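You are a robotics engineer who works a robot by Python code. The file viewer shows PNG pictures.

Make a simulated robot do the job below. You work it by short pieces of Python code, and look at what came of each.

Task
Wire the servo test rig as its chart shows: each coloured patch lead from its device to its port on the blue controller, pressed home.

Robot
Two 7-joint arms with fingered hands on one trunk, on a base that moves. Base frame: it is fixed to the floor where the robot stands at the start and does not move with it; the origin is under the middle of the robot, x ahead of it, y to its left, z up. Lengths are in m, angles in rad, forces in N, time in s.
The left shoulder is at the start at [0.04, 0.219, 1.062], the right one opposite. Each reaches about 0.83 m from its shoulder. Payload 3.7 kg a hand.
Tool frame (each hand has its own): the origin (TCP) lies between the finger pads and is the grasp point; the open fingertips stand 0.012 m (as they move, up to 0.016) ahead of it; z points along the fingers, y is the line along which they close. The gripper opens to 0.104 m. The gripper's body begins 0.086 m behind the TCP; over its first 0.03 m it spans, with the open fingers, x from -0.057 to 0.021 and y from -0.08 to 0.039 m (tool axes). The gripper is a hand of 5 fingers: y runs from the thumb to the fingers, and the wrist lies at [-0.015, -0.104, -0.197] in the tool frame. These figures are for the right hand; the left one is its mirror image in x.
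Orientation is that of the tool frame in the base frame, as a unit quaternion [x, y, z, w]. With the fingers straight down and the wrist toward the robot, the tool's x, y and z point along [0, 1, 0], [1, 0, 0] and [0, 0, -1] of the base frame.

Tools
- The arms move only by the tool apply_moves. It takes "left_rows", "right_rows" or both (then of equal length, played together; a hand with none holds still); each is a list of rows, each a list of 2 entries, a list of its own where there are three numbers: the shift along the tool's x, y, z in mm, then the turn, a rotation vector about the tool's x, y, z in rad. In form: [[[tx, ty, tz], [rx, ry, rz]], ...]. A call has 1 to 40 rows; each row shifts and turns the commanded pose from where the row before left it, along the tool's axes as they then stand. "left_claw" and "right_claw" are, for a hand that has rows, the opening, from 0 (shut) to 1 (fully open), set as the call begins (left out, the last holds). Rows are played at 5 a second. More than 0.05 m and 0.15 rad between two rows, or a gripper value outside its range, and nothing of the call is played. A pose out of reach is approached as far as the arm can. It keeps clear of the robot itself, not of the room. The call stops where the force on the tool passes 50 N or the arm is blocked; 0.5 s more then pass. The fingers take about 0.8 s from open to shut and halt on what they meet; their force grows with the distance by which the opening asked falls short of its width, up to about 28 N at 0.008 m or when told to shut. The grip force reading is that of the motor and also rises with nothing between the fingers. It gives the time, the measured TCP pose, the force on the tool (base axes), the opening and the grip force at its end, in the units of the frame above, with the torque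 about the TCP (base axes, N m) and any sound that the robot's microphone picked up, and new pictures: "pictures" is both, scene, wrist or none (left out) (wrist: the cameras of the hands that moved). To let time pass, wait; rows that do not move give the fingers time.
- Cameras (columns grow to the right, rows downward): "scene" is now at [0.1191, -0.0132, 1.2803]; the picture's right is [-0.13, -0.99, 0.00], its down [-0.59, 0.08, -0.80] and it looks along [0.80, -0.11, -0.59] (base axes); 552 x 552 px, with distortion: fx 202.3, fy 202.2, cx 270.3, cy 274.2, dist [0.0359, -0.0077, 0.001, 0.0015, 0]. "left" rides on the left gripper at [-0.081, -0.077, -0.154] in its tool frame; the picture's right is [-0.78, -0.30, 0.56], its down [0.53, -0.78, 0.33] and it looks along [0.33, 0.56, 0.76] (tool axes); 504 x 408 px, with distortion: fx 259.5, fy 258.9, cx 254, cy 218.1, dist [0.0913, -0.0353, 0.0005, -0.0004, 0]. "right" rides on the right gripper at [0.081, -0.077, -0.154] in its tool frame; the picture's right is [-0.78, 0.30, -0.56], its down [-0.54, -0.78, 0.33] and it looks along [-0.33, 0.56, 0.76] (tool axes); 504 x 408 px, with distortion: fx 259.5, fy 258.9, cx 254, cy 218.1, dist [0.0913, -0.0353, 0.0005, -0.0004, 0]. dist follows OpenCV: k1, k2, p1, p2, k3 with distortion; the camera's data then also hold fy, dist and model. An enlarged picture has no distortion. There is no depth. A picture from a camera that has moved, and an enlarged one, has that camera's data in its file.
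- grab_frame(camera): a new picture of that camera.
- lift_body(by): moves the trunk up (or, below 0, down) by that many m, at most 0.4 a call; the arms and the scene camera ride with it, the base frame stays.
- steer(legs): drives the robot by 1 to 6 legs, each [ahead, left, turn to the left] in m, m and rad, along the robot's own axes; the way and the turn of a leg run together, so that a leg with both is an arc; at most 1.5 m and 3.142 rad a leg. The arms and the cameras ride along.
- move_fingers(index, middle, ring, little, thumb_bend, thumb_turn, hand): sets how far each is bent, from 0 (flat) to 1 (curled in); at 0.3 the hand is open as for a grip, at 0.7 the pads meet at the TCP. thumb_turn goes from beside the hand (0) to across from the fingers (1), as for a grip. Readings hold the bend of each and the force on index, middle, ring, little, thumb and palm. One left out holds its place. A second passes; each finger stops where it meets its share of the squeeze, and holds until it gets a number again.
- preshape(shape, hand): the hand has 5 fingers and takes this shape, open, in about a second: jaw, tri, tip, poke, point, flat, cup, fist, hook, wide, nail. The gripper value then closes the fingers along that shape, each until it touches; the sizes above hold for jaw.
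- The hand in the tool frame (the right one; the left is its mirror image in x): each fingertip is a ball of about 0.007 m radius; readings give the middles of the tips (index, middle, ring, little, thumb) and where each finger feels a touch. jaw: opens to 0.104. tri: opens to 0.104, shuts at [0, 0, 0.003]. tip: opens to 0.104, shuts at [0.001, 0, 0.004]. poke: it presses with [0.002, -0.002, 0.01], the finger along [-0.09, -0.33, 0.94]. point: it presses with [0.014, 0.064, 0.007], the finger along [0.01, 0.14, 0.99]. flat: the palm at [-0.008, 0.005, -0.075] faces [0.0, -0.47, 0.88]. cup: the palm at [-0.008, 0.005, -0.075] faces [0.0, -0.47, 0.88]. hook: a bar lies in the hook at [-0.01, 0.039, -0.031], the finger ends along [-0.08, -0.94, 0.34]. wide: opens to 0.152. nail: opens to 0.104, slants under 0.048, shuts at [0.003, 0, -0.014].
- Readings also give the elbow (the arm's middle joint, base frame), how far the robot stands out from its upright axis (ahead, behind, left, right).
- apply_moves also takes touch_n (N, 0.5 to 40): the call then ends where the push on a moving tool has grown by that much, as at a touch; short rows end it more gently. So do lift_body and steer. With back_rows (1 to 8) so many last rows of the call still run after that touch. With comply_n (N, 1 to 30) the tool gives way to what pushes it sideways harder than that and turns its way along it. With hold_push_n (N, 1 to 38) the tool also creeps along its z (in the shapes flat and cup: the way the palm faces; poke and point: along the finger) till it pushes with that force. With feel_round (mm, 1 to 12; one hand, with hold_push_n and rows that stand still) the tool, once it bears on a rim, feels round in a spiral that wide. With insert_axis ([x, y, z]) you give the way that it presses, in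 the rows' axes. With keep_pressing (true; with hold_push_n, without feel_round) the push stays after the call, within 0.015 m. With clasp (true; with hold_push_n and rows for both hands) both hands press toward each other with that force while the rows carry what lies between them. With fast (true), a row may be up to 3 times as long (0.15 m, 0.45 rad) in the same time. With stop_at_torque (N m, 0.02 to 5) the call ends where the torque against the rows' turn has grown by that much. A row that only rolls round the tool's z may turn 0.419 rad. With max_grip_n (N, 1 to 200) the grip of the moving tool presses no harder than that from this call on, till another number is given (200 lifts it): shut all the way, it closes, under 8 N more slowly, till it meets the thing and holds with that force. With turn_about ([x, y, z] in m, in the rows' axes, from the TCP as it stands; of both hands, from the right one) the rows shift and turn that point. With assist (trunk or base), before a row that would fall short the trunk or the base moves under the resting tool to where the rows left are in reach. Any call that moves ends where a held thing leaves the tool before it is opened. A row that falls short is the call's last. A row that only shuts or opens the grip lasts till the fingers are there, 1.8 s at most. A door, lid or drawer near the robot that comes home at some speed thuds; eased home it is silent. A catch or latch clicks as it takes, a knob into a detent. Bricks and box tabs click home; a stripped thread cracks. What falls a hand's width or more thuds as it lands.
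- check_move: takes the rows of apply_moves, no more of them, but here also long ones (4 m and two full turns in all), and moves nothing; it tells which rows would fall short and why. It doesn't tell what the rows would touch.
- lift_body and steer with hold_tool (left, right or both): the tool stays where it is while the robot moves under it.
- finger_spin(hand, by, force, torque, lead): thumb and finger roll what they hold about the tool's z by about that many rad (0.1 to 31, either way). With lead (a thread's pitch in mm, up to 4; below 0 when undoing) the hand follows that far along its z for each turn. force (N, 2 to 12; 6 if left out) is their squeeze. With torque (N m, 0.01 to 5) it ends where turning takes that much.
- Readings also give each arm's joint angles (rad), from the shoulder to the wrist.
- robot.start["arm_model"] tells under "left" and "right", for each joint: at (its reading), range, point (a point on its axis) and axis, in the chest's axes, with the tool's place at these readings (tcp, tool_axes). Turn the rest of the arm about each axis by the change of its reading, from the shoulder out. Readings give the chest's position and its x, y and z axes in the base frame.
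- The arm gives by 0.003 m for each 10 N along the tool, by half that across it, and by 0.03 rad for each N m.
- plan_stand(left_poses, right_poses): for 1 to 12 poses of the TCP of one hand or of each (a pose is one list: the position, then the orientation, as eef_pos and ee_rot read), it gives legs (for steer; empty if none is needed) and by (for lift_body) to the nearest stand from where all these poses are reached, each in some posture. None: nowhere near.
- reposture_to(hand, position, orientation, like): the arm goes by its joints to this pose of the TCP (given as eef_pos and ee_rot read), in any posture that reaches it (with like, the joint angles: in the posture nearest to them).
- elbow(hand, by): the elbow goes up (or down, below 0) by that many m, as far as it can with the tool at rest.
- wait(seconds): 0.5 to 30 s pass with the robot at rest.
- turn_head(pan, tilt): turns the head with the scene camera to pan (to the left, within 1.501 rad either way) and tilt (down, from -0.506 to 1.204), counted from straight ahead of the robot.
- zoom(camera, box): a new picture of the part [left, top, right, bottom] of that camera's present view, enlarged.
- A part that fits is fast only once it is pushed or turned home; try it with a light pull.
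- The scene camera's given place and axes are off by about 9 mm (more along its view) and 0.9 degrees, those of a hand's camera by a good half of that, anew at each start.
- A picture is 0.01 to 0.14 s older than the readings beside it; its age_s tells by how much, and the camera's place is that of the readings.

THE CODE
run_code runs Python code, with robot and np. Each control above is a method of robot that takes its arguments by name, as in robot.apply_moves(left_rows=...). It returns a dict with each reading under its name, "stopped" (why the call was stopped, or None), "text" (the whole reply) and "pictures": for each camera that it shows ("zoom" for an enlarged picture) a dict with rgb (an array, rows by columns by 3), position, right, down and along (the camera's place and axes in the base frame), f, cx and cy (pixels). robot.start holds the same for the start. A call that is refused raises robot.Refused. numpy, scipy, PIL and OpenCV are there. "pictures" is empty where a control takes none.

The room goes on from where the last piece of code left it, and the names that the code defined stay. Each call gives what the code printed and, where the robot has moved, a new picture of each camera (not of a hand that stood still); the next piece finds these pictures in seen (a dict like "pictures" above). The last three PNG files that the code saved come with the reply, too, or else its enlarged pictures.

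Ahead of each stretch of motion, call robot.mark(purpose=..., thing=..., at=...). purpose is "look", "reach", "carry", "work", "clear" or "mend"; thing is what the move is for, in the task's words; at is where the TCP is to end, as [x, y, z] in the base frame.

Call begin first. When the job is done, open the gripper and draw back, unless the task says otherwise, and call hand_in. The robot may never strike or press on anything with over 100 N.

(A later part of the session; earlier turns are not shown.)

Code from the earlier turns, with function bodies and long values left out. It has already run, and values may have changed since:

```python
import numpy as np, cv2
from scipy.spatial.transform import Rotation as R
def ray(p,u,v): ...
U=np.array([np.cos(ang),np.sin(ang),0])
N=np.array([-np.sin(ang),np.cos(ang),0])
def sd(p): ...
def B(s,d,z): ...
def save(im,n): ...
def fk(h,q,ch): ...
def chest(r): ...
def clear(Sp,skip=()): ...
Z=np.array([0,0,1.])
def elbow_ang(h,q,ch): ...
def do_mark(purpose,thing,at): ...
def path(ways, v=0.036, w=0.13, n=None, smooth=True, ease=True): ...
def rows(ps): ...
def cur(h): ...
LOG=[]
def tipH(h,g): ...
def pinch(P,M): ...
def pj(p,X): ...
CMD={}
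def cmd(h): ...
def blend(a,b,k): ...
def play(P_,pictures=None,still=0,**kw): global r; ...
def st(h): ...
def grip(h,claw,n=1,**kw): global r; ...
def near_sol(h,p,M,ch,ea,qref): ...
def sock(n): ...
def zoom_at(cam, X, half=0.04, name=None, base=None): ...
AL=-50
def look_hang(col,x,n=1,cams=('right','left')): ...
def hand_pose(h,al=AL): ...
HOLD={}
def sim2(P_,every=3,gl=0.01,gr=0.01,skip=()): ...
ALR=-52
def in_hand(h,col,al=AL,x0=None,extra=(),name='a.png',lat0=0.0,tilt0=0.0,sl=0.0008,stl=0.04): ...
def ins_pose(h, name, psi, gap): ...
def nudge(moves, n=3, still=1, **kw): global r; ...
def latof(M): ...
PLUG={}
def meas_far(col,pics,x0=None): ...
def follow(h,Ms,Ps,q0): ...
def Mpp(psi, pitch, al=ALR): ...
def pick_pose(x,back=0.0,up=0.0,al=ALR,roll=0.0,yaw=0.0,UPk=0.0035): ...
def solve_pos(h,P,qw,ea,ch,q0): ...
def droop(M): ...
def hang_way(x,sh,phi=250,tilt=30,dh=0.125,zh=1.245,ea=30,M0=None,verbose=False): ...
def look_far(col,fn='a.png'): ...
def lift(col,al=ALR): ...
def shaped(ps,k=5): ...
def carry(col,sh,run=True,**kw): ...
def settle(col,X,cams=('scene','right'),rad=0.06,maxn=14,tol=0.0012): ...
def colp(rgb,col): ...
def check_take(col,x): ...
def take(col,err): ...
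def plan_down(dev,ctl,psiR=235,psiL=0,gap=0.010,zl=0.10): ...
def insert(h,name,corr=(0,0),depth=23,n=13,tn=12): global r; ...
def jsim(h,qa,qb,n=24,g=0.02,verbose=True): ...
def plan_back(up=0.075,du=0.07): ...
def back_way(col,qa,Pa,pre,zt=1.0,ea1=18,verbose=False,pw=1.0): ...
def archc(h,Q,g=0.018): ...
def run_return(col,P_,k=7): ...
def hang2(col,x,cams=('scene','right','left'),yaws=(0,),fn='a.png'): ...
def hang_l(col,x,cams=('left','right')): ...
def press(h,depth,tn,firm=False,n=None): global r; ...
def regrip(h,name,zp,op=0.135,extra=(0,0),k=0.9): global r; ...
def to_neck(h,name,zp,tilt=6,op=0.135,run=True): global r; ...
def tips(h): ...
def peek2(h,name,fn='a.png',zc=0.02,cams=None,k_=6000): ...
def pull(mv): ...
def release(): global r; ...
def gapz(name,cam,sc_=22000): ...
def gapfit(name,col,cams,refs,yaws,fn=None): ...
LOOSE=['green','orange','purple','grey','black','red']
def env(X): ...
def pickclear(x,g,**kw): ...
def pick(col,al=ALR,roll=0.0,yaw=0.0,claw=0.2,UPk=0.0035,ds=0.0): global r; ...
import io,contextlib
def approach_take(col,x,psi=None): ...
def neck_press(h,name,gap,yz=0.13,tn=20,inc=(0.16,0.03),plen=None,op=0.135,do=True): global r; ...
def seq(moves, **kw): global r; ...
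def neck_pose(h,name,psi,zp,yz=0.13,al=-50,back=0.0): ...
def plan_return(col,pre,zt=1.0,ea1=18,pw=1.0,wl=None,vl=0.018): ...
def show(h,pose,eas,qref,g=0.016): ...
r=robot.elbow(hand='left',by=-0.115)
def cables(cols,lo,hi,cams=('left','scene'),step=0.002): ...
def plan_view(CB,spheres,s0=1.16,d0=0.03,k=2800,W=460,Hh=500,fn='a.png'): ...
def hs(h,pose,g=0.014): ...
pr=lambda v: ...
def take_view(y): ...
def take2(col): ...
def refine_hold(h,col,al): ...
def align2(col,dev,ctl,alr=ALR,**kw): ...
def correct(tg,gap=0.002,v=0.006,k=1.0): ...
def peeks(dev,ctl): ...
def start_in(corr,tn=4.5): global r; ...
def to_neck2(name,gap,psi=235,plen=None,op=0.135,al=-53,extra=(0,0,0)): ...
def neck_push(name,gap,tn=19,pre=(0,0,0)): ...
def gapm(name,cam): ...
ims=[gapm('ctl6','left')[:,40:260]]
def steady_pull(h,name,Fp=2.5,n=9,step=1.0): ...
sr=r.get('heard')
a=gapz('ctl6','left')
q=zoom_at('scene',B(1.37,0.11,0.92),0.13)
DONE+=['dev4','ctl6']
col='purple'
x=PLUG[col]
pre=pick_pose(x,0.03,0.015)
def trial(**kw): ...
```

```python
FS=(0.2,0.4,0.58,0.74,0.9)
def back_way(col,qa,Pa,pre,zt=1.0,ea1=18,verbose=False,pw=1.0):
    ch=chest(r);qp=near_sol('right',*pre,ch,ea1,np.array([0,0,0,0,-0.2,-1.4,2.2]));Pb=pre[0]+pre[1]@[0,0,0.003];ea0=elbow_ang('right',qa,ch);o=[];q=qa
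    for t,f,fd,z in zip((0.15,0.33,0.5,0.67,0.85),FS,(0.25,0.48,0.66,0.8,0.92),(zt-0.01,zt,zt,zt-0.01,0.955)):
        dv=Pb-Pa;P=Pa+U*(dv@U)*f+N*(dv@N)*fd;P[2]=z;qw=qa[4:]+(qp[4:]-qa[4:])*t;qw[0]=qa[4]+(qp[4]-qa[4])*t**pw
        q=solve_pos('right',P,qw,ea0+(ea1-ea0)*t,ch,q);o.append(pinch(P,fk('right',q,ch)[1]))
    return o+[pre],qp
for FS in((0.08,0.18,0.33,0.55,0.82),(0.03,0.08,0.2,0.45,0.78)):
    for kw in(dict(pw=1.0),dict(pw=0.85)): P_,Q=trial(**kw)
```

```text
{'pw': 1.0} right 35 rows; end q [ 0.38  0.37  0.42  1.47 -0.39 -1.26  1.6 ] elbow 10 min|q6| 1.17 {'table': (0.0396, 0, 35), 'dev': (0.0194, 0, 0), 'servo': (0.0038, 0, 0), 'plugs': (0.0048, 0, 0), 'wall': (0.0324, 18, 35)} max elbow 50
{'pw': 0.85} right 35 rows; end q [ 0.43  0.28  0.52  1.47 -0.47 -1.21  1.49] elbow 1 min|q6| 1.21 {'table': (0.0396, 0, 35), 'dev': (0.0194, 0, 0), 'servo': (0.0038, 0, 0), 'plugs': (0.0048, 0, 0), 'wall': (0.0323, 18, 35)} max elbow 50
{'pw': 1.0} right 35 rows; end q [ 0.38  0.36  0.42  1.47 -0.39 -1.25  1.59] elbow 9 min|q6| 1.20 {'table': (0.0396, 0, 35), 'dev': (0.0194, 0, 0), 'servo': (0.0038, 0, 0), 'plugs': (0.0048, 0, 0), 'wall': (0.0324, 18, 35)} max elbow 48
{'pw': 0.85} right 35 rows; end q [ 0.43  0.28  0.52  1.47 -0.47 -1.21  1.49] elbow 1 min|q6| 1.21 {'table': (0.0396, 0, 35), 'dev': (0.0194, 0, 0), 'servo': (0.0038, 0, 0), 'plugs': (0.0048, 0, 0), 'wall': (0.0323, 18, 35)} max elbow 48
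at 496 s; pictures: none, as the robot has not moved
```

```python
FS=(0.06,0.14,0.28,0.52,0.8)
P_,Q=plan_return(col,pre,pw=0.97)
c=robot.check_move(left_rows=rows(P_['left']),right_rows=rows(P_['right']))['text'].split('\n')[0];print(c)
if c.startswith('every'):
    run_return(col,P_,k=6);print(r.get('heard'))
    look_far(col)
    q=zoom_at('scene',B(1.37,0.11,0.9),0.13);save(cv2.resize(q['rgb'],(600,600)),'b.png')
```

```text
left 35 rows; end q [ 0.65  0.59 -1.01  2.46  0.61 -1.12 -0.68] elbow 53 min|q6| 0.81 {'table': (0.0396, 0, 0), 'ctl': (0.0093, 0, 0), 'plugs': (-0.0014, 0, 0), 'torso': (0.03, 47, 8), 'margin': (0.05, 0, 15)}
right 35 rows; end q [ 0.39  0.35  0.44  1.47 -0.41 -1.25  1.57] elbow 8 min|q6| 1.19 {'table': (0.0396, 0, 35), 'dev': (0.0194, 0, 0), 'servo': (0.0038, 0, 0), 'plugs': (0.0048, 0, 0), 'wall': (0.0324, 18, 35)}
between arms (0.047, 54, 38, 1)
want [ 0.34  0.46  0.32  1.46 -0.31 -1.28  1.7 ]
every row is in reach
right off by [ 0.0013 -0.0004  0.0019] 0.008
[-0.1 -0.1  0. ] [ 0.  -0.9  0.3] None
t 504.2 right pinch [1.8083 0.3029 0.8972] F [ 0.1 -0.4 -0.4] ff [0.1, 0.0, 0.0, 0.1, 0.0, 0.1] open 0.0232 grip 0.0 {}
[ 0.408  0.321  0.473  1.456 -0.433 -1.225  1.546] elbow 5 [ 1.6375 -0.106   0.9544]
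None
purple was [ 1.8081  0.3236 90.6095] now [ 1.8104  0.3242 92.1112] 38
at 504 s; pictures: scene, right, left, a.png, b.png
```

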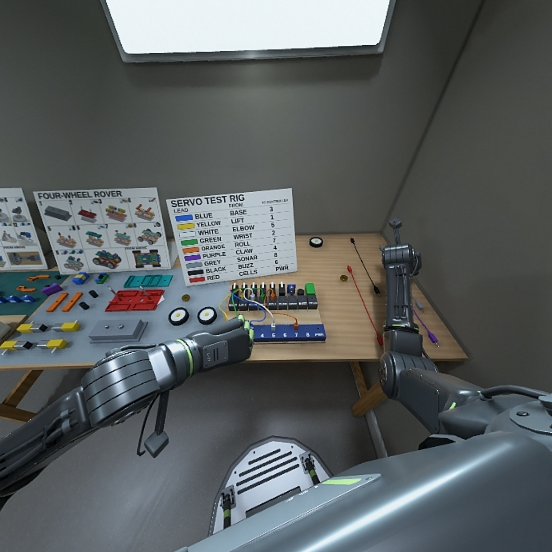

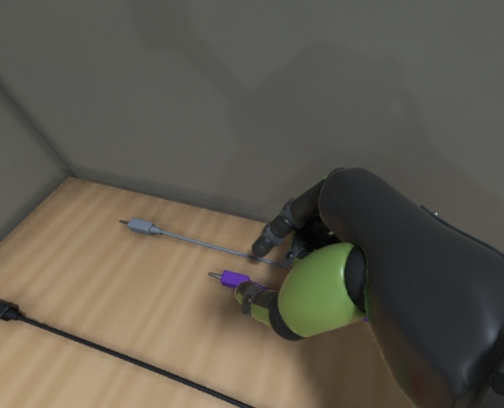

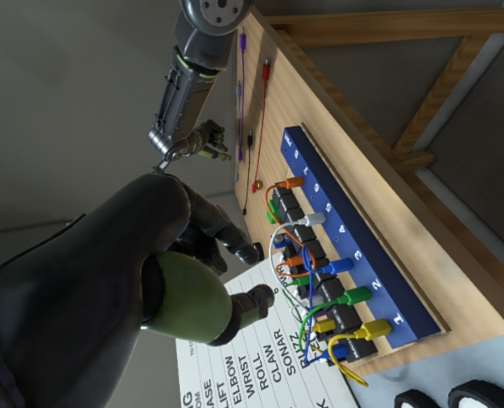

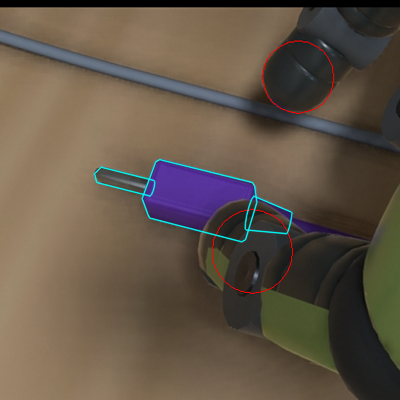

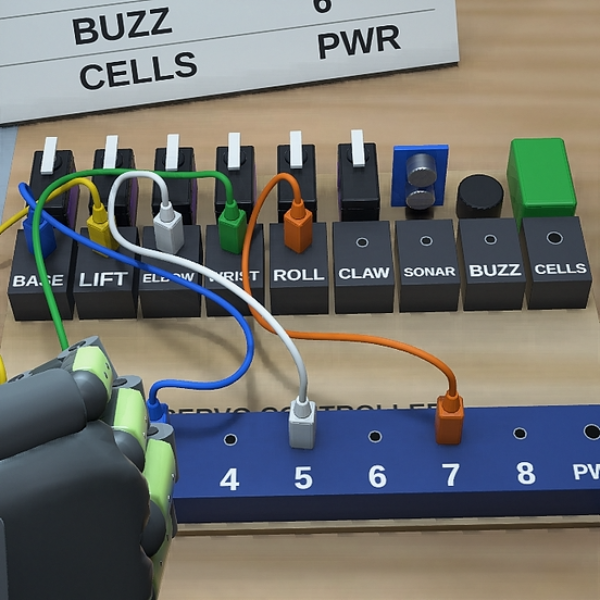

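```python
PLUG[col]=0.7*PLUG[col]+0.3*np.array([1.8081,0.3236,90.6])
ok=pick(col,claw=0.17)
if ok and 0.002<r['right_opening']<0.012:
    do_mark('carry',col+' lead',cur('right')[0]+0.045*Z);lift(col)
    P_=carry(col,sh=1.40,run=False)
```

```text
STOPPED stopped in row 6 (right hand): the force on the tool changed by as much as was asked; the 
t 507.4 right pinch [1.8101 0.3201 0.8595] F [ 0.8 -0.8  0.8] ff [0.0, 0.0, 0.0, 0.0, 0.0, 0.0] open 0.0184 grip 0.1 {}
t 508.9 right pinch [1.8099 0.3202 0.86  ] F [-0.1  0.9  0.5] ff [22.9, 0.1, 0.0, 0.1, 23.7, 0.1] open 0.0044 grip 23.6 {'right_mean force': [0.34, 0.14, 0.52], 'right_touch': [[0.0006, 0.0042, 0.0036], None, None, None, [-0.0013, -0.0071, 0.0027]]}
t 510.4 right pinch [1.8064 0.312  0.9042] F [-0.3  0.3  0.4] ff [22.9, 0.0, 0.0, 0.1, 22.9, 0.0] open 0.0043 grip 24.0 {'right_touch': [[0.0013, 0.0038, 0.0043], None, None, None, [-0.0001, -0.0066, 0.0036]]}
in hand right mm [ 4.8 -1.   3.7] deg [-2.1 -0.3 -9. ] score 29 tip [1.8006 0.342  0.9003]
expected [ 3.849  -0.1174  3.7747]
right 39 rows; end q [ 1.13  0.56 -0.15  2.    1.55 -1.89 -1.69] elbow 24 min|q6| 1.22 {'table': (0.0472, 0, 0), 'wall': (0.0353, 22, 0), 'margin': (0.12, 0, 38)}
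every row is in reach 39
at 510 s; pictures: scene, right, a.png
```

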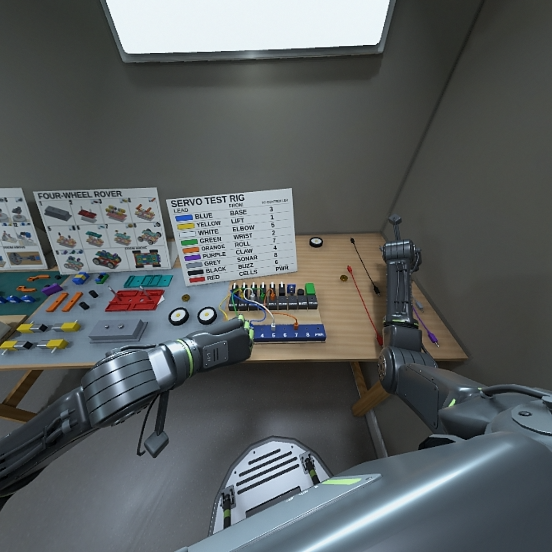

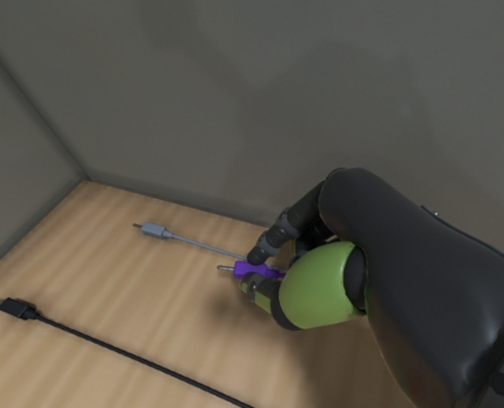

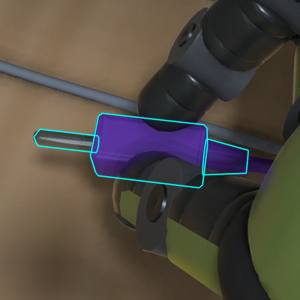

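```python
P_=carry(col,sh=1.40,run=True)
Xb=settle(col,B(1.373,0.137,1.017))
xb=look_hang(col,np.r_[sd(Xb),0,0,-25],1,('scene','right'))
xb2=hang2(col,xb,cams=('scene','right'))
```

```text
right 39 rows; end q [ 1.13  0.56 -0.15  2.    1.55 -1.89 -1.69] elbow 24 min|q6| 1.22 {'table': (0.0472, 0, 0), 'wall': (0.0353, 22, 0), 'margin': (0.12, 0, 38)}
every row is in reach 39
right off by [ 0.0015 -0.0025  0.0013] 0.003
t 518.7 right pinch [1.4015 0.1225 1.2463] F [ 0.5  0.4 -0.2] ff [22.7, 0.0, 0.0, 0.1, 22.6, 0.0] open 0.0043 grip 23.9 {'right_touch': [[0.0013, 0.0055, 0.0036], None, None, None, [-0.0001, -0.0056, 0.0026]]}
[1.18, 0.724, -0.298, 2.009, 1.656, -1.712, -1.688] [1.7031 0.0142 1.1433]
settled after 4 [1.3733 0.1315 1.0293] 0.0013
hanging purple [  1.3744   0.1318   1.021    0.0442  -0.0061 -12.7689] score 46
hang [  1.3744   0.1317   1.0211   0.0521  -0.0064 -12.5468] sc 87
at 521 s; pictures: scene, right, a.png
```

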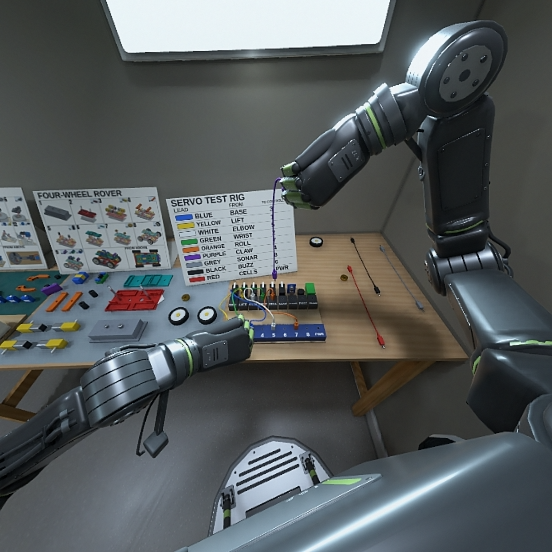

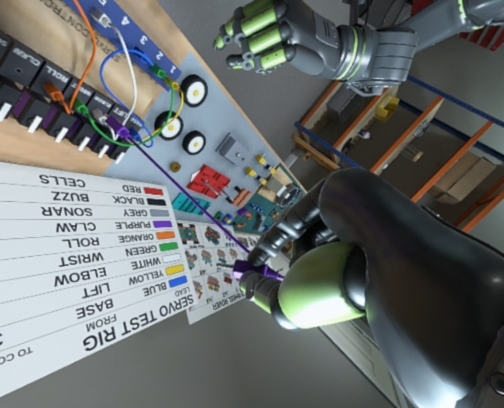

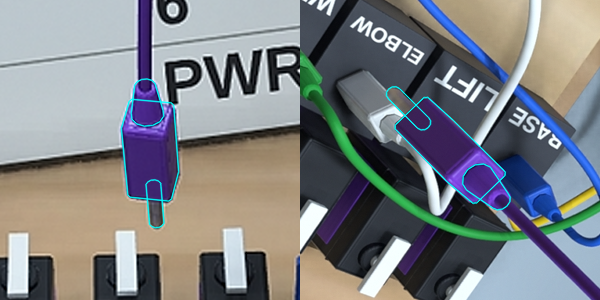

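```python
xb,err=approach_take(col,xb2+[0.0005,-0.0015,0.002,0,0,0],psi=-12)
take_view(xb)
```

```text
left 10 rows; end q [ 0.99  0.25 -1.06  1.79  1.07 -0.91 -1.09] elbow 53 min|q6| 0.91 {'torso': (0.049, 47, 0), 'margin': (0.04, 0, 0)}
every row is in reach
plug [  1.3731   0.1305   1.0217   0.0301  -0.0133 -14.7467] sc 82 err [-1.   0.7 -0.8]
from the tips' middle: along y -0.8, ahead 0.8, up -0.4
at 524 s; pictures: scene, left, a.png
```

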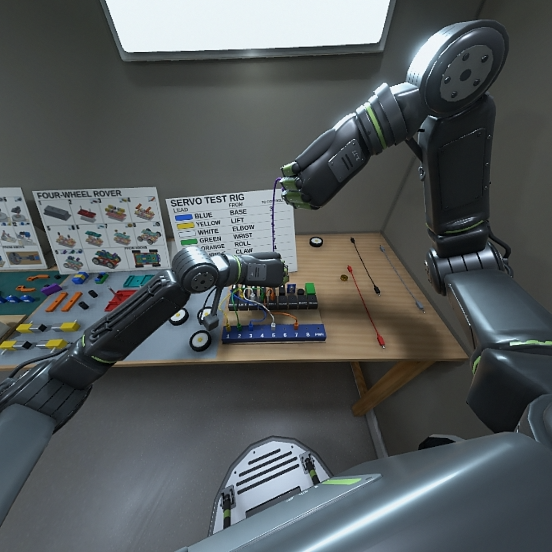

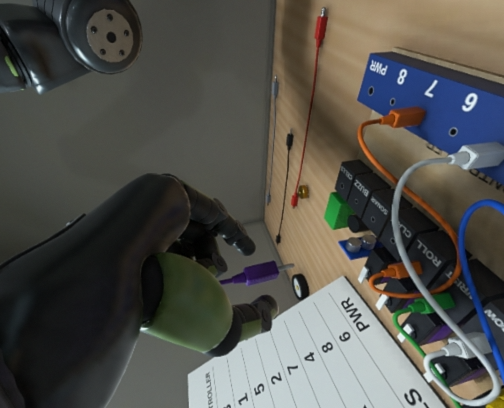

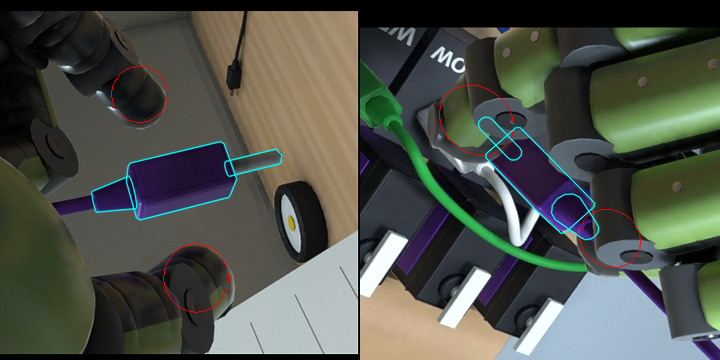

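```python
def take3(col,alr=ALR,x0r=None):
    grip('left',0.0,n=5,max_grip_n=7);ff=r['left_finger forces'];st('left')
    if min(ff[0],ff[4])<2.5: return False
    grip('left',0.0,n=2,max_grip_n=22);st('left');tips('left');ff=r['left_finger forces']
    if min(ff[0],ff[4])<10: return False
    HOLD['left']=in_hand('left',col,AL,name=None)
    c,Q=HOLD['right'];Q0=hand_pose('right',alr)[1];x0=np.r_[Q0.T@(c-[0,0,0.003]),R.from_matrix(Q0.T@Q).as_rotvec()]
    HOLD['right']=in_hand('right',col,alr,x0=x0,lat0=x0[2],tilt0=0.04,name=None)
    save(np.hstack([refine_hold('left',col,AL),refine_hold('right',col,alr)]),'b.png');return True
if take3(col):
    for pl in(0,5):
        P_=plan_down('dev5','ctl3',psiR=235,psiL=pl,gap=0.007)
        p,M=ins_pose('left','ctl3',pl,-0.015);H=tipH('left',0.005);print(pl,clear(np.c_[H[:,:3]@M.T+p,H[:,3]]))
```

```text
t 526.1 left pinch [1.3739 0.1297 1.0255] F [-0.1 -0.6 -0.2] ff [7.1, 0.0, 0.1, 0.0, 7.0, 0.1] open 0.0047 grip 6.3 {'left_mean force': [-0.03, 0.04, 0.18], 'left_touch': [[-0.0009, 0.0029, 0.003], None, None, None, [-0.0002, -0.0086, 0.0031]]}
t 527.1 left pinch [1.3739 0.1297 1.0255] F [ 0.2 -0.1  0. ] ff [21.7, 0.0, 0.0, 0.1, 21.7, 0.1] open 0.0034 grip 21.3 {'left_mean force': [-0.45, 0.11, 0.24], 'left_touch': [[-0.0009, 0.0034, 0.0041], None, None, None, [-0.0004, -0.0063, 0.0025]]}
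idx [1.3805 0.1277 1.0237] thumb [1.3614 0.1315 1.0263] torque [-0.02  0.01 -0.01]
in hand left mm [ 3.3 -3.5  0.1] deg [ 6.1  0.1 -8.1] score 38 tip [1.3685 0.1311 0.9964]
in hand right mm [ 5.7 -2.7  3.8] deg [ 2.2  2.3 -5.8] score 19 tip [1.4077 0.1426 1.2222]
refined left [ 3.2 -3.8  0.8] [ 5.9 -0.7 -8.7] 87
refined right [ 5.9 -2.2  4.5] [-2.5  3.2 -5.1] 63
left 16 rows; end q [ 0.52  0.42 -1.1   2.08  0.36 -0.78 -0.64] elbow 45 min|q6| 0.78 {'margin': (0.25, 0, 8), 'plugs': (0.0073, 13, 16), 'ctl': (0.0272, 0, 16)}
right 16 rows; end q [ 0.34  0.6  -0.16  1.6   1.72 -1.39 -2.29] elbow 39 min|q6| 1.39 {'margin': (0.29, 0, 0), 'servo': (0.0209, 0, 16), 'plugs': (0.0225, 12, 16), 'dev': (0.0308, 0, 16)}
span [0.22, 0.2, 0.17, 0.15, 0.16, 0.15, 0.13, 0.13, 0.12] every row is in reach
0 {'table': (0.0367, 0), 'ctl': (0.0064, 0), 'plugs': (0.0035, 14)}
left 16 rows; end q [ 0.5   0.38 -1.11  2.09  0.21 -0.84 -0.52] elbow 42 min|q6| 0.84 {'margin': (0.24, 0, 8), 'plugs': (0.007, 13, 16), 'ctl': (0.0272, 0, 16)}
right 16 rows; end q [ 0.34  0.6  -0.16  1.6   1.72 -1.39 -2.29] elbow 39 min|q6| 1.39 {'margin': (0.29, 0, 0), 'servo': (0.0209, 0, 16), 'plugs': (0.0225, 12, 16), 'dev': (0.0308, 0, 16)}
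span [0.22, 0.2, 0.17, 0.15, 0.16, 0.15, 0.13, 0.13, 0.12] every row is in reach
5 {'table': (0.0367, 0), 'ctl': (0.0064, 0), 'plugs': (0.002, 15)}
at 527 s; pictures: scene, left, b.png
```

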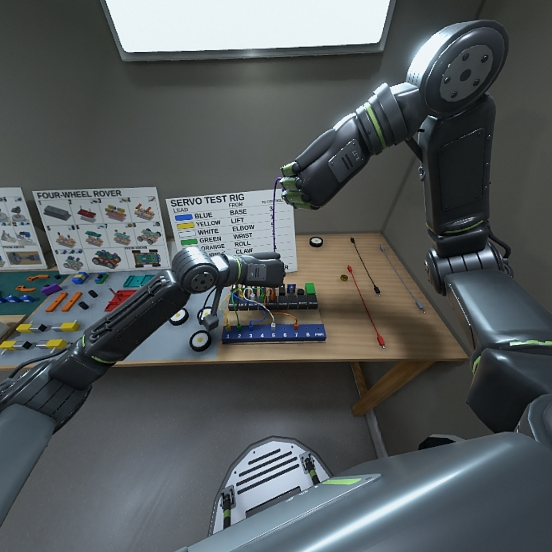

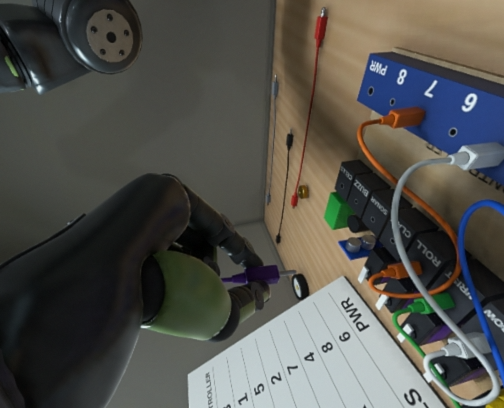

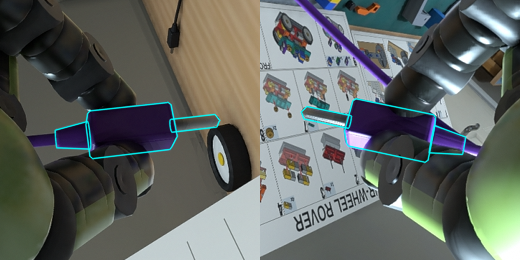

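```python
CB=cables(('blue',),(1.295,0.03,0.905),(1.38,0.12,0.96),cams=('right','scene'),step=0.0015)
P=CB['blue']
for s_ in np.arange(1.30,1.36,0.008):
    m_=(abs(P[:,0]-s_)<0.004)&(P[:,1]<0.085)
    if m_.any(): print(round(s_,3),np.round(P[m_].min(0)[1:],3),np.round(P[m_].max(0)[1:],3))
q=zoom_at('right',B(1.335,0.07,0.92),0.06);q2=zoom_at('scene',B(1.335,0.07,0.92),0.05)
save(np.hstack([cv2.resize(q['rgb'],(450,450)),cv2.resize(q2['rgb'],(450,450))]),'a.png')
```

```text
1.3 [0.03  0.905] [0.066 0.935]
1.308 [0.03  0.905] [0.068 0.957]
1.316 [0.03  0.905] [0.068 0.957]
1.324 [0.03  0.905] [0.068 0.957]
1.332 [0.03  0.905] [0.068 0.959]
1.34 [0.03  0.905] [0.08  0.959]
1.348 [0.03  0.905] [0.084 0.959]
1.356 [0.03  0.905] [0.05  0.936]
at 527 s; pictures: a.png
```

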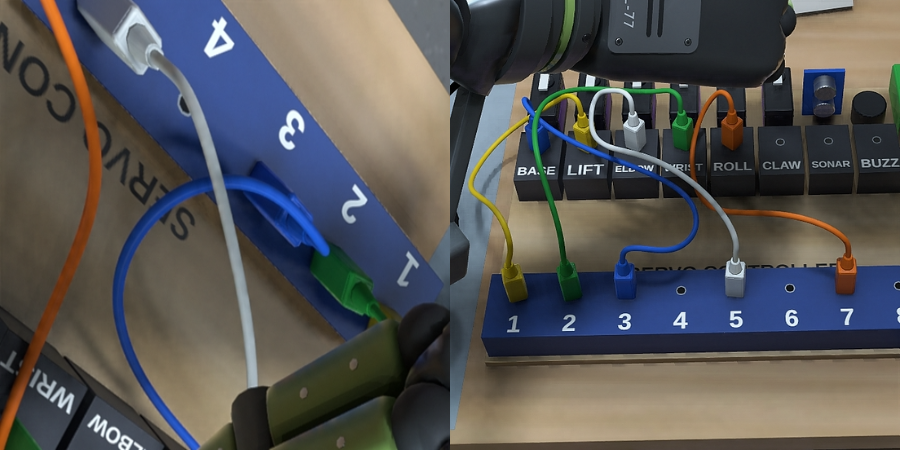

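```python
sc1=np.array([q['rgb'].shape[1],q['rgb'].shape[0]])/450;sc2=np.array([q2['rgb'].shape[1],q2['rgb'].shape[0]])/450
poly=np.array([(325,250),(300,213),(270,192),(240,183),(210,183),(175,197),(150,217),(128,255),(120,300),(130,360),(160,415)],float)*sc1
dense_=np.vstack([np.linspace(a,b,20) for a,b in zip(poly[:-1],poly[1:])])
for u in [(632,250),(650,250),(670,248),(686,241),(696,225),(692,203)]:
    o,dv=ray(q2,*(np.array([u[0]-450,u[1]])*sc2));ts=np.linspace(0.40,0.56,400);X=o+ts[:,None]*dv/np.linalg.norm(dv);uu=pj(q,X)
    e=np.linalg.norm(uu[:,None]-dense_[None],axis=2).min(1);i=[k for k in range(1,399) if e[k]<e[k-1] and e[k]<=e[k+1] and e[k]<6];print(u,[np.round(sd(X[k]),3) for k in i])
```

```text
(632, 250) []
(650, 250) []
(670, 248) []
(686, 241) []
(696, 225) [array([1.348, 0.057, 0.941]), array([1.347, 0.058, 0.94 ])]
(692, 203) [array([1.346, 0.054, 0.966])]
at 527 s; pictures: none, as the robot has not moved
```

```python
print(q['rgb'].shape,q2['rgb'].shape,sd(q2['position']))
for u in [(625,258),(632,250),(650,250),(670,248),(686,241),(696,225),(692,203)]:
    o,dv=ray(q2,*(np.array([u[0]-450,u[1]])*sc2));ts=np.linspace(0.40,0.60,400);X=o+ts[:,None]*dv/np.linalg.norm(dv);uu=pj(q,X)
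    e=np.linalg.norm(uu[:,None]-dense_[None],axis=2).min(1);i=[k for k in range(1,399) if e[k]<e[k-1] and e[k]<=e[k+1] and e[k]<40];print(u,[(np.round(sd(X[k]),3).tolist(),round(e[k])) for k in i][:4], np.round(sd(X[e.argmin()]),3),round(e.min()))
print(pj(q,(sock('ctl2')+0.034*Z)[None])/sc1,pj(q2,(sock('ctl2')+0.034*Z)[None])/sc2+[450,0])
```

```text
(408, 504, 3) (552, 552, 3) [ 1.368  -0.2468  1.4032]
(625, 258) [([1.307, 0.052, 0.917], 1)] [1.307 0.052 0.917] 1
(632, 250) [([1.311, 0.053, 0.925], 1)] [1.311 0.053 0.925] 1
(650, 250) [([1.321, 0.052, 0.926], 1), ([1.321, 0.052, 0.925], 1)] [1.321 0.052 0.926] 1
(670, 248) [([1.332, 0.056, 0.921], 0)] [1.332 0.056 0.921] 0
(686, 241) [([1.341, 0.064, 0.914], 1), ([1.341, 0.065, 0.913], 1), ([1.341, 0.065, 0.912], 1), ([1.34, 0.067, 0.91], 2)] [1.341 0.064 0.914] 1
(696, 225) [([1.347, 0.058, 0.94], 0), ([1.346, 0.077, 0.91], 0), ([1.346, 0.078, 0.909], 1)] [1.347 0.058 0.94 ] 0
(692, 203) [([1.346, 0.054, 0.966], 1)] [1.346 0.054 0.966] 1
[[314.4015 237.7833]] [[620.9018 260.1933]]
at 527 s; pictures: none, as the robot has not moved
```

```python
def plan_down(dev,ctl,psiR=235,psiL=0,gap=0.010,zl=0.10,front=0.0):
    cl,cr=cmd('left'),cmd('right');eL=ins_pose('left',ctl,psiL,gap);eR=ins_pose('right',dev,psiR,gap);sh=lambda w,f:(w[0]-f*N,w[1])
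    hL=sh(ins_pose('left',ctl,psiL,zl),max(0.012,front));mL=blend(cl,hL,0.55);mL=(mL[0]*[1,1,0]+Z*max(cl[0][2],hL[0][2])-0.01*N,mL[1])
    wl=[mL,hL,sh(ins_pose('left',ctl,psiL,0.04),front)]+([sh(ins_pose('left',ctl,psiL,gap+0.006),front*0.9),sh(eL,front*0.45)] if front else [])+[eL]
    hR=ins_pose('right',dev,psiR,0.13);hR=(hR[0]+0.012*N,hR[1]);m2=ins_pose('right',dev,psiR,0.06);wr=[hR,(m2[0]+0.006*N,m2[1]),eR]
    P_=path({'left':[cl]+wl,'right':[cr]+wr},v=0.02 if front else 0.024,w=0.1);sim2(P_)
    print('span',[round(float(np.linalg.norm(a[0]-b[0])),2) for a,b in zip(P_['left'],P_['right'])][::2],robot.check_move(left_rows=rows(P_['left']),right_rows=rows(P_['right']))['text'].split('\n')[0]);return P_
P_=plan_down('dev5','ctl3',psiR=235,psiL=0,gap=0.0065,front=0.018)
print([np.round(sd(p+M@[0,0,0.003]),3).tolist() for p,M in P_['left'][-7:]])
do_mark('carry',col+' lead',P_['right'][-1][0]);play(P_,still=1);st('left');st('right');print(r.get('heard'))
align2(col,'dev5','ctl3')
```

```text
left 19 rows; end q [ 0.53  0.42 -1.11  2.07  0.35 -0.77 -0.64] elbow 45 min|q6| 0.77 {'margin': (0.24, 0, 9), 'plugs': (0.0071, 13, 19), 'ctl': (0.0267, 0, 18)}
right 19 rows; end q [ 0.34  0.6  -0.16  1.6   1.72 -1.39 -2.29] elbow 39 min|q6| 1.39 {'margin': (0.29, 0, 0), 'plugs': (0.0224, 12, 19), 'servo': (0.0205, 0, 19), 'dev': (0.0303, 0, 19)}
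span [0.22, 0.2, 0.18, 0.16, 0.16, 0.16, 0.16, 0.15, 0.14, 0.13] every row is in reach
[[1.339, 0.036, 0.966], [1.339, 0.036, 0.954], [1.339, 0.036, 0.942], [1.339, 0.037, 0.929], [1.339, 0.041, 0.918], [1.339, 0.05, 0.916], [1.339, 0.054, 0.916]]
t 531.4 left pinch [1.3397 0.0541 0.916 ] F [0.2 0.  0.1] ff [21.4, 0.0, 0.0, 0.0, 21.4, 0.0] open 0.0031 grip 21.7 {'left_touch': [[-0.0009, 0.0024, 0.0038], None, None, None, [-0.0004, -0.008, 0.0033]]}
t 531.4 right pinch [1.4039 0.1569 0.9184] F [-0.  -0.3 -0.2] ff [22.7, 0.0, 0.0, 0.1, 22.7, 0.0] open 0.0044 grip 24.1 {'right_touch': [[0.0009, 0.0046, 0.004], None, None, None, [0.0015, -0.0055, 0.0029]]}
None
left ctl3 [('left', [0.5, -1.0], 1.28), ('right', [-0.6, 0.1], 0.24)] hand mm [ 4.5 -3.9  0.3] deg [ 1.   0.7 -8.3] sc 86 | tip-socket mm [0.5 1.1 5.2] axis [0.002 0.017]
right dev5 [('right', [-0.5, -0.5], 1.24), ('left', [0.4, -0.9], 0.88)] hand mm [ 4.7 -2.   4. ] deg [ 1.4  2.1 -3.2] sc 57 | tip-socket mm [ 0.3 -0.4  8.3] axis [-0.034 -0.017]
at 531 s; pictures: scene, right, left, a.png
```

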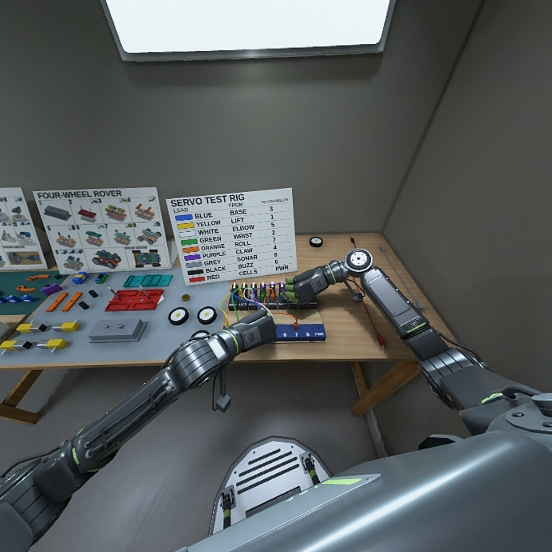

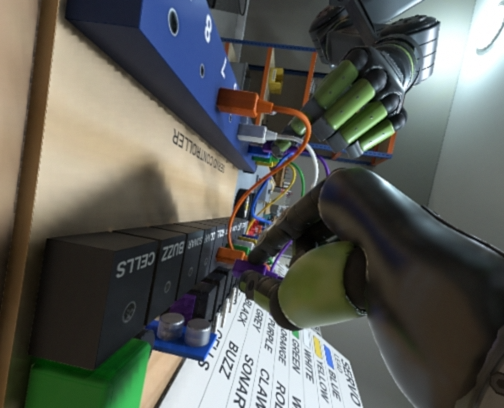

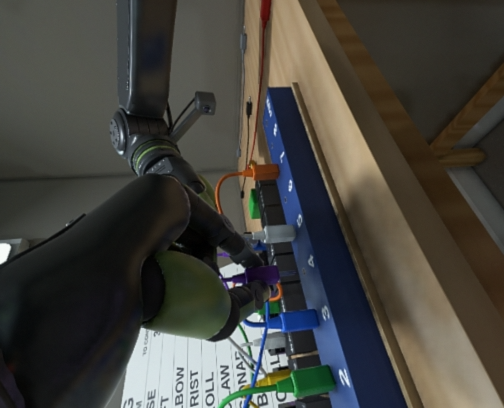

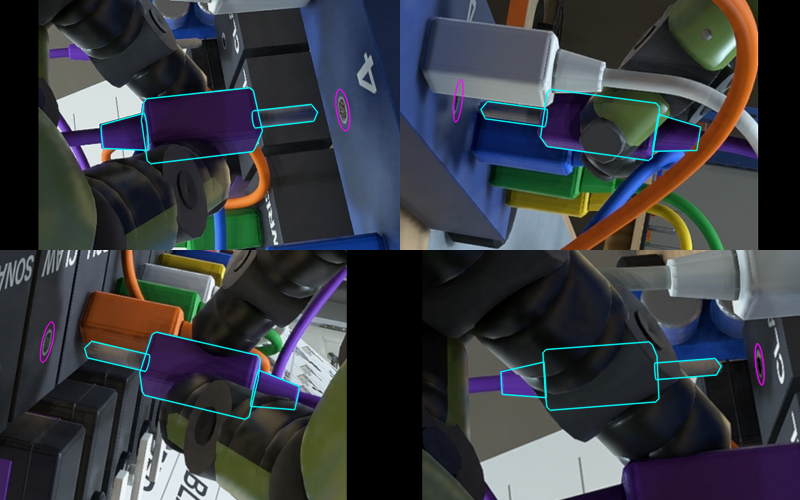

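```python
correct({'left':('ctl3',0),'right':('dev5',235)},gap=0.002,k=0.7)
align2(col,'dev5','ctl3');peeks('dev5','ctl3')
```

```text
left clear at depth {'ctl': (0.0133, 0), 'plugs': (0.0039, 13)}
right clear at depth {'dev': (0.0133, 0), 'servo': (0.0101, 1), 'plugs': (0.0173, 12)}
left ctl3 [('left', [-0.6, -0.0], 1.15), ('right', [-1.7, 0.0], 0.19)] hand mm [ 5.4 -2.3  0.2] deg [-1.4  2.  -7.7] sc 73 | tip-socket mm [0.3 0.7 1.9] axis [0.012 0.026]
right dev5 [('right', [-1.7, 0.3], 1.16), ('left', [-0.5, 0.4], 0.84)] hand mm [ 4.5 -2.6  4.8] deg [ 2.8  2.  -4.1] sc 57 | tip-socket mm [-1.   0.   1.8] axis [-0.005  0.007]
at 532 s; pictures: scene, right, a.png, b.png
```

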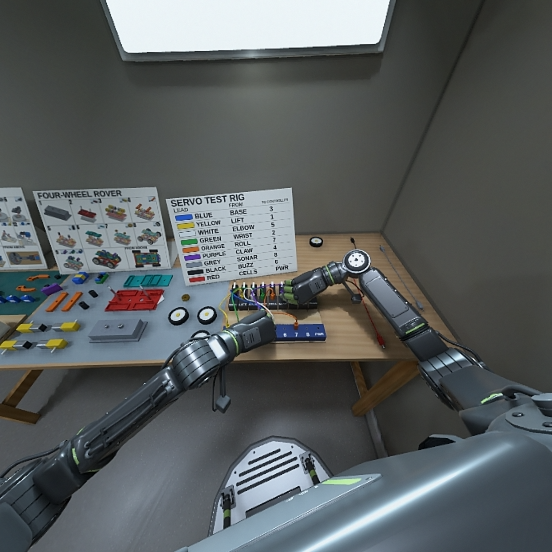

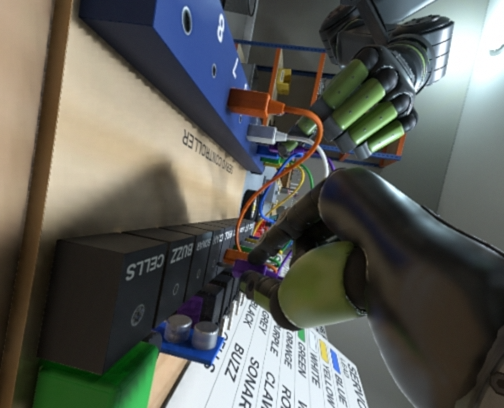

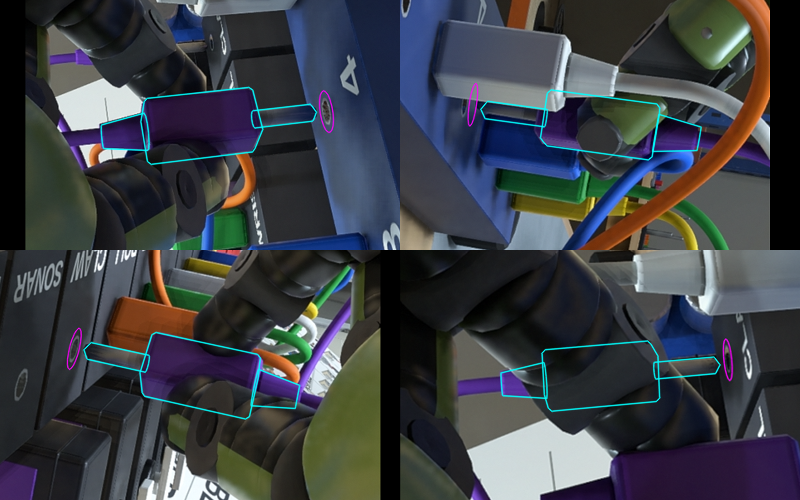

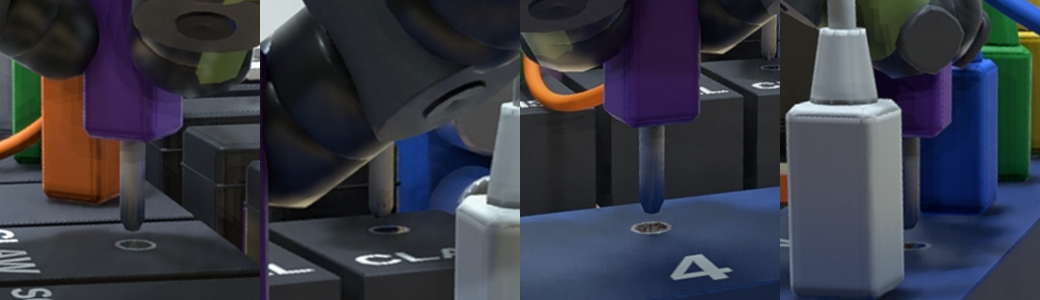

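```python
start_in({'left':(-0.1,0.3,10.5),'right':(1.0,0.25,10.8)})
peeks('dev5','ctl3')
```

```text
stopped None None
t 533.6 left pinch [1.3384 0.0537 0.9026] F [1.8 0.5 2.9] ff [22.3, 0.0, 0.0, 0.1, 21.2, 0.1] open 0.0029 grip 22.7 {'left_touch': [[-0.0007, 0.004, 0.0038], None, None, None, [0.001, -0.0068, 0.0029]]}
idx [1.3454 0.0548 0.9025] thumb [1.3259 0.0525 0.903 ] torque [-0.   -0.03  0.01]
t 533.6 right pinch [1.4032 0.1575 0.9021] F [ 0.7 -1.4  3. ] ff [23.2, 0.1, 0.0, 0.0, 22.3, 0.0] open 0.0044 grip 23.5 {'right_touch': [[0.0008, 0.005, 0.0044], None, None, None, [-0.0003, -0.0054, 0.002]]}
idx [1.3982 0.1513 0.9013] thumb [1.4101 0.1657 0.9021] torque [-0.01  0.   -0.02]
at 534 s; pictures: scene, right, left, b.png
```

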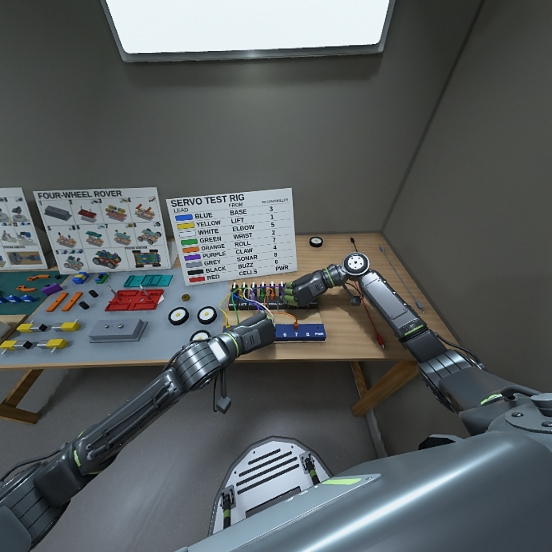

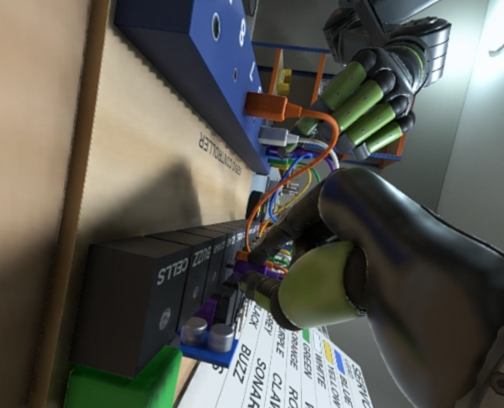

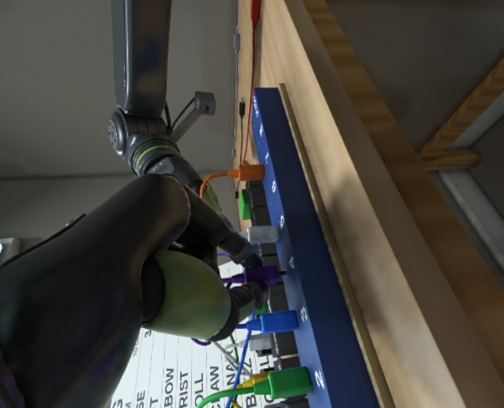

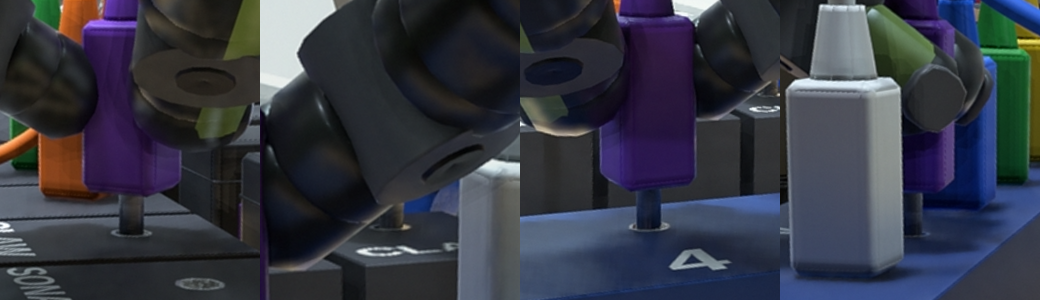

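```python
to_neck2('dev5',0.0058,extra=(0.3,-0.3,0))
```

```text
right 5 rows; end q [ 0.41  0.59 -0.2   1.5   1.75 -1.46 -2.3 ] elbow 39 min|q6| 1.37 {'table': (0.0441, 0, 0), 'dev': (0.0138, 0, 0), 'servo': (0.0048, 0, 0), 'plugs': (0.0155, 12, 3)}
t 535.4 right pinch [1.4005 0.1611 0.916 ] F [-0.8  0.   0. ] ff [0.1, 0.2, 0.0, 0.0, 0.0, 0.0] open 0.0162 grip 0.0 {}
idx [1.3928 0.1506 0.9169] thumb [1.4086 0.1734 0.914 ] torque [-0.04  0.    0.01]
at 536 s; pictures: scene, right, a.png
```

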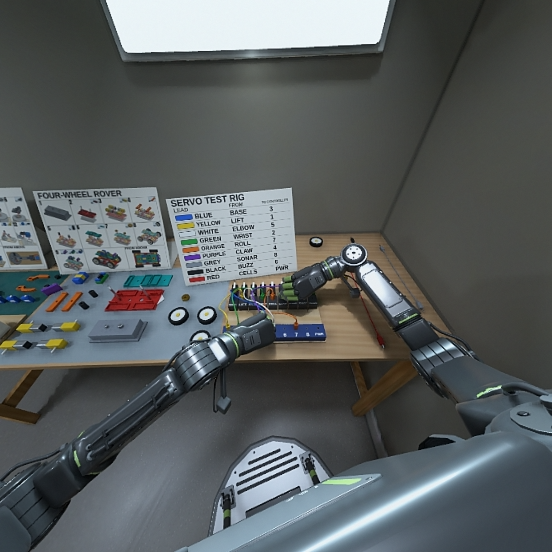

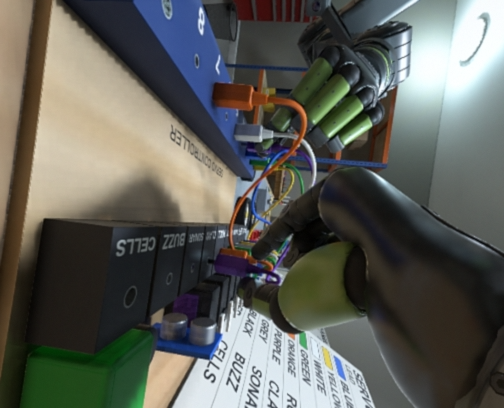

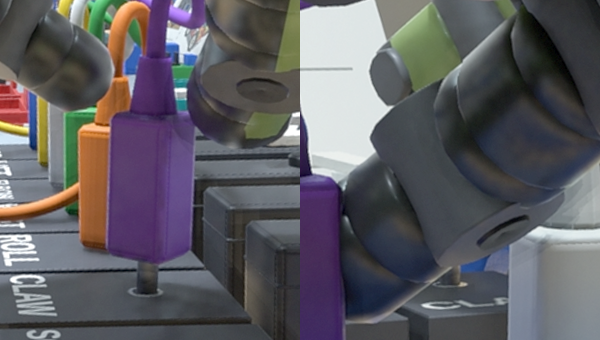

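```python
def neck_push(name,gap,tn=17,pre=(0,0,0),g=17,side=(2.2,-0.6)):
    seq({'right':[pre,[0,0,0],[0,0,0]]},right_claw=0.0,max_grip_n=g);st('right');tips('right')
    a=peek2('right',name,None,cams=('right',));ff=r['right_finger forces']
    if min(ff[0],ff[4])<2: save(a,'a.png');print('no hold');return None,a
    dp=1000*gap+16;nudge({'right':[side[0],side[1],-dp]},n=9,still=0,touch_n=tn);sr=r.get('heard');print('heard',sr);st('right');tips('right')
    return sr,np.hstack([a,peek2('right',name,None,cams=('right',))])
sr,a=neck_push('dev5',0.0056,pre=(0.3,0.2,0))
if sr=='snap':
    press('left',20,13);tips('left')
save(np.hstack([a,peek2('left','ctl3',None)]),'a.png')
```

```text
t 537.0 right pinch [1.4015 0.1605 0.9163] F [-0.6  0.4  0.5] ff [12.2, 0.0, 0.0, 0.0, 12.2, 0.0] open 0.0059 grip 14.7 {'right_mean force': [0.39, 0.31, 0.56], 'right_touch': [[0.0007, 0.0028, 0.0032], None, None, None, [0.001, -0.0035, 0.0032]]}
idx [1.3969 0.153  0.9157] thumb [1.4065 0.1658 0.9166] torque [-0.01  0.02 -0.01]
STOPPED stopped in row 9 (right hand): the force on the tool changed by as much as was asked; the commanded 
heard snap
t 539.4 right pinch [1.4023 0.1609 0.908 ] F [-0.5  1.   4.4] ff [15.6, 0.0, 0.1, 0.0, 14.0, 0.1] open 0.0043 grip 16.9 {'right_touch': [[0.0022, 0.0046, 0.0045], None, None, None, [-0.0004, -0.0014, 0.0033]], 'heard': 'snap'}
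idx [1.3981 0.1538 0.9061] thumb [1.406  0.167  0.9092] torque [-0.01  0.06  0.  ]
stopped stopped in row 9 (left hand): the force  heard snap
t 541.7 left pinch [1.3382 0.0526 0.8943] F [ 0.7 -0.4  4.3] ff [22.3, 0.0, 0.1, 0.1, 21.8, 0.1] open 0.0027 grip 22.2 {'left_touch': [[-0.0009, 0.004, 0.0045], None, None, None, [0.0011, -0.0077, 0.0026]], 'heard': 'snap'}
idx [1.3452 0.0537 0.8943] thumb [1.3259 0.0518 0.8948] torque [ 0.01 -0.   -0.06]
at 542 s; pictures: scene, right, left, a.png
```

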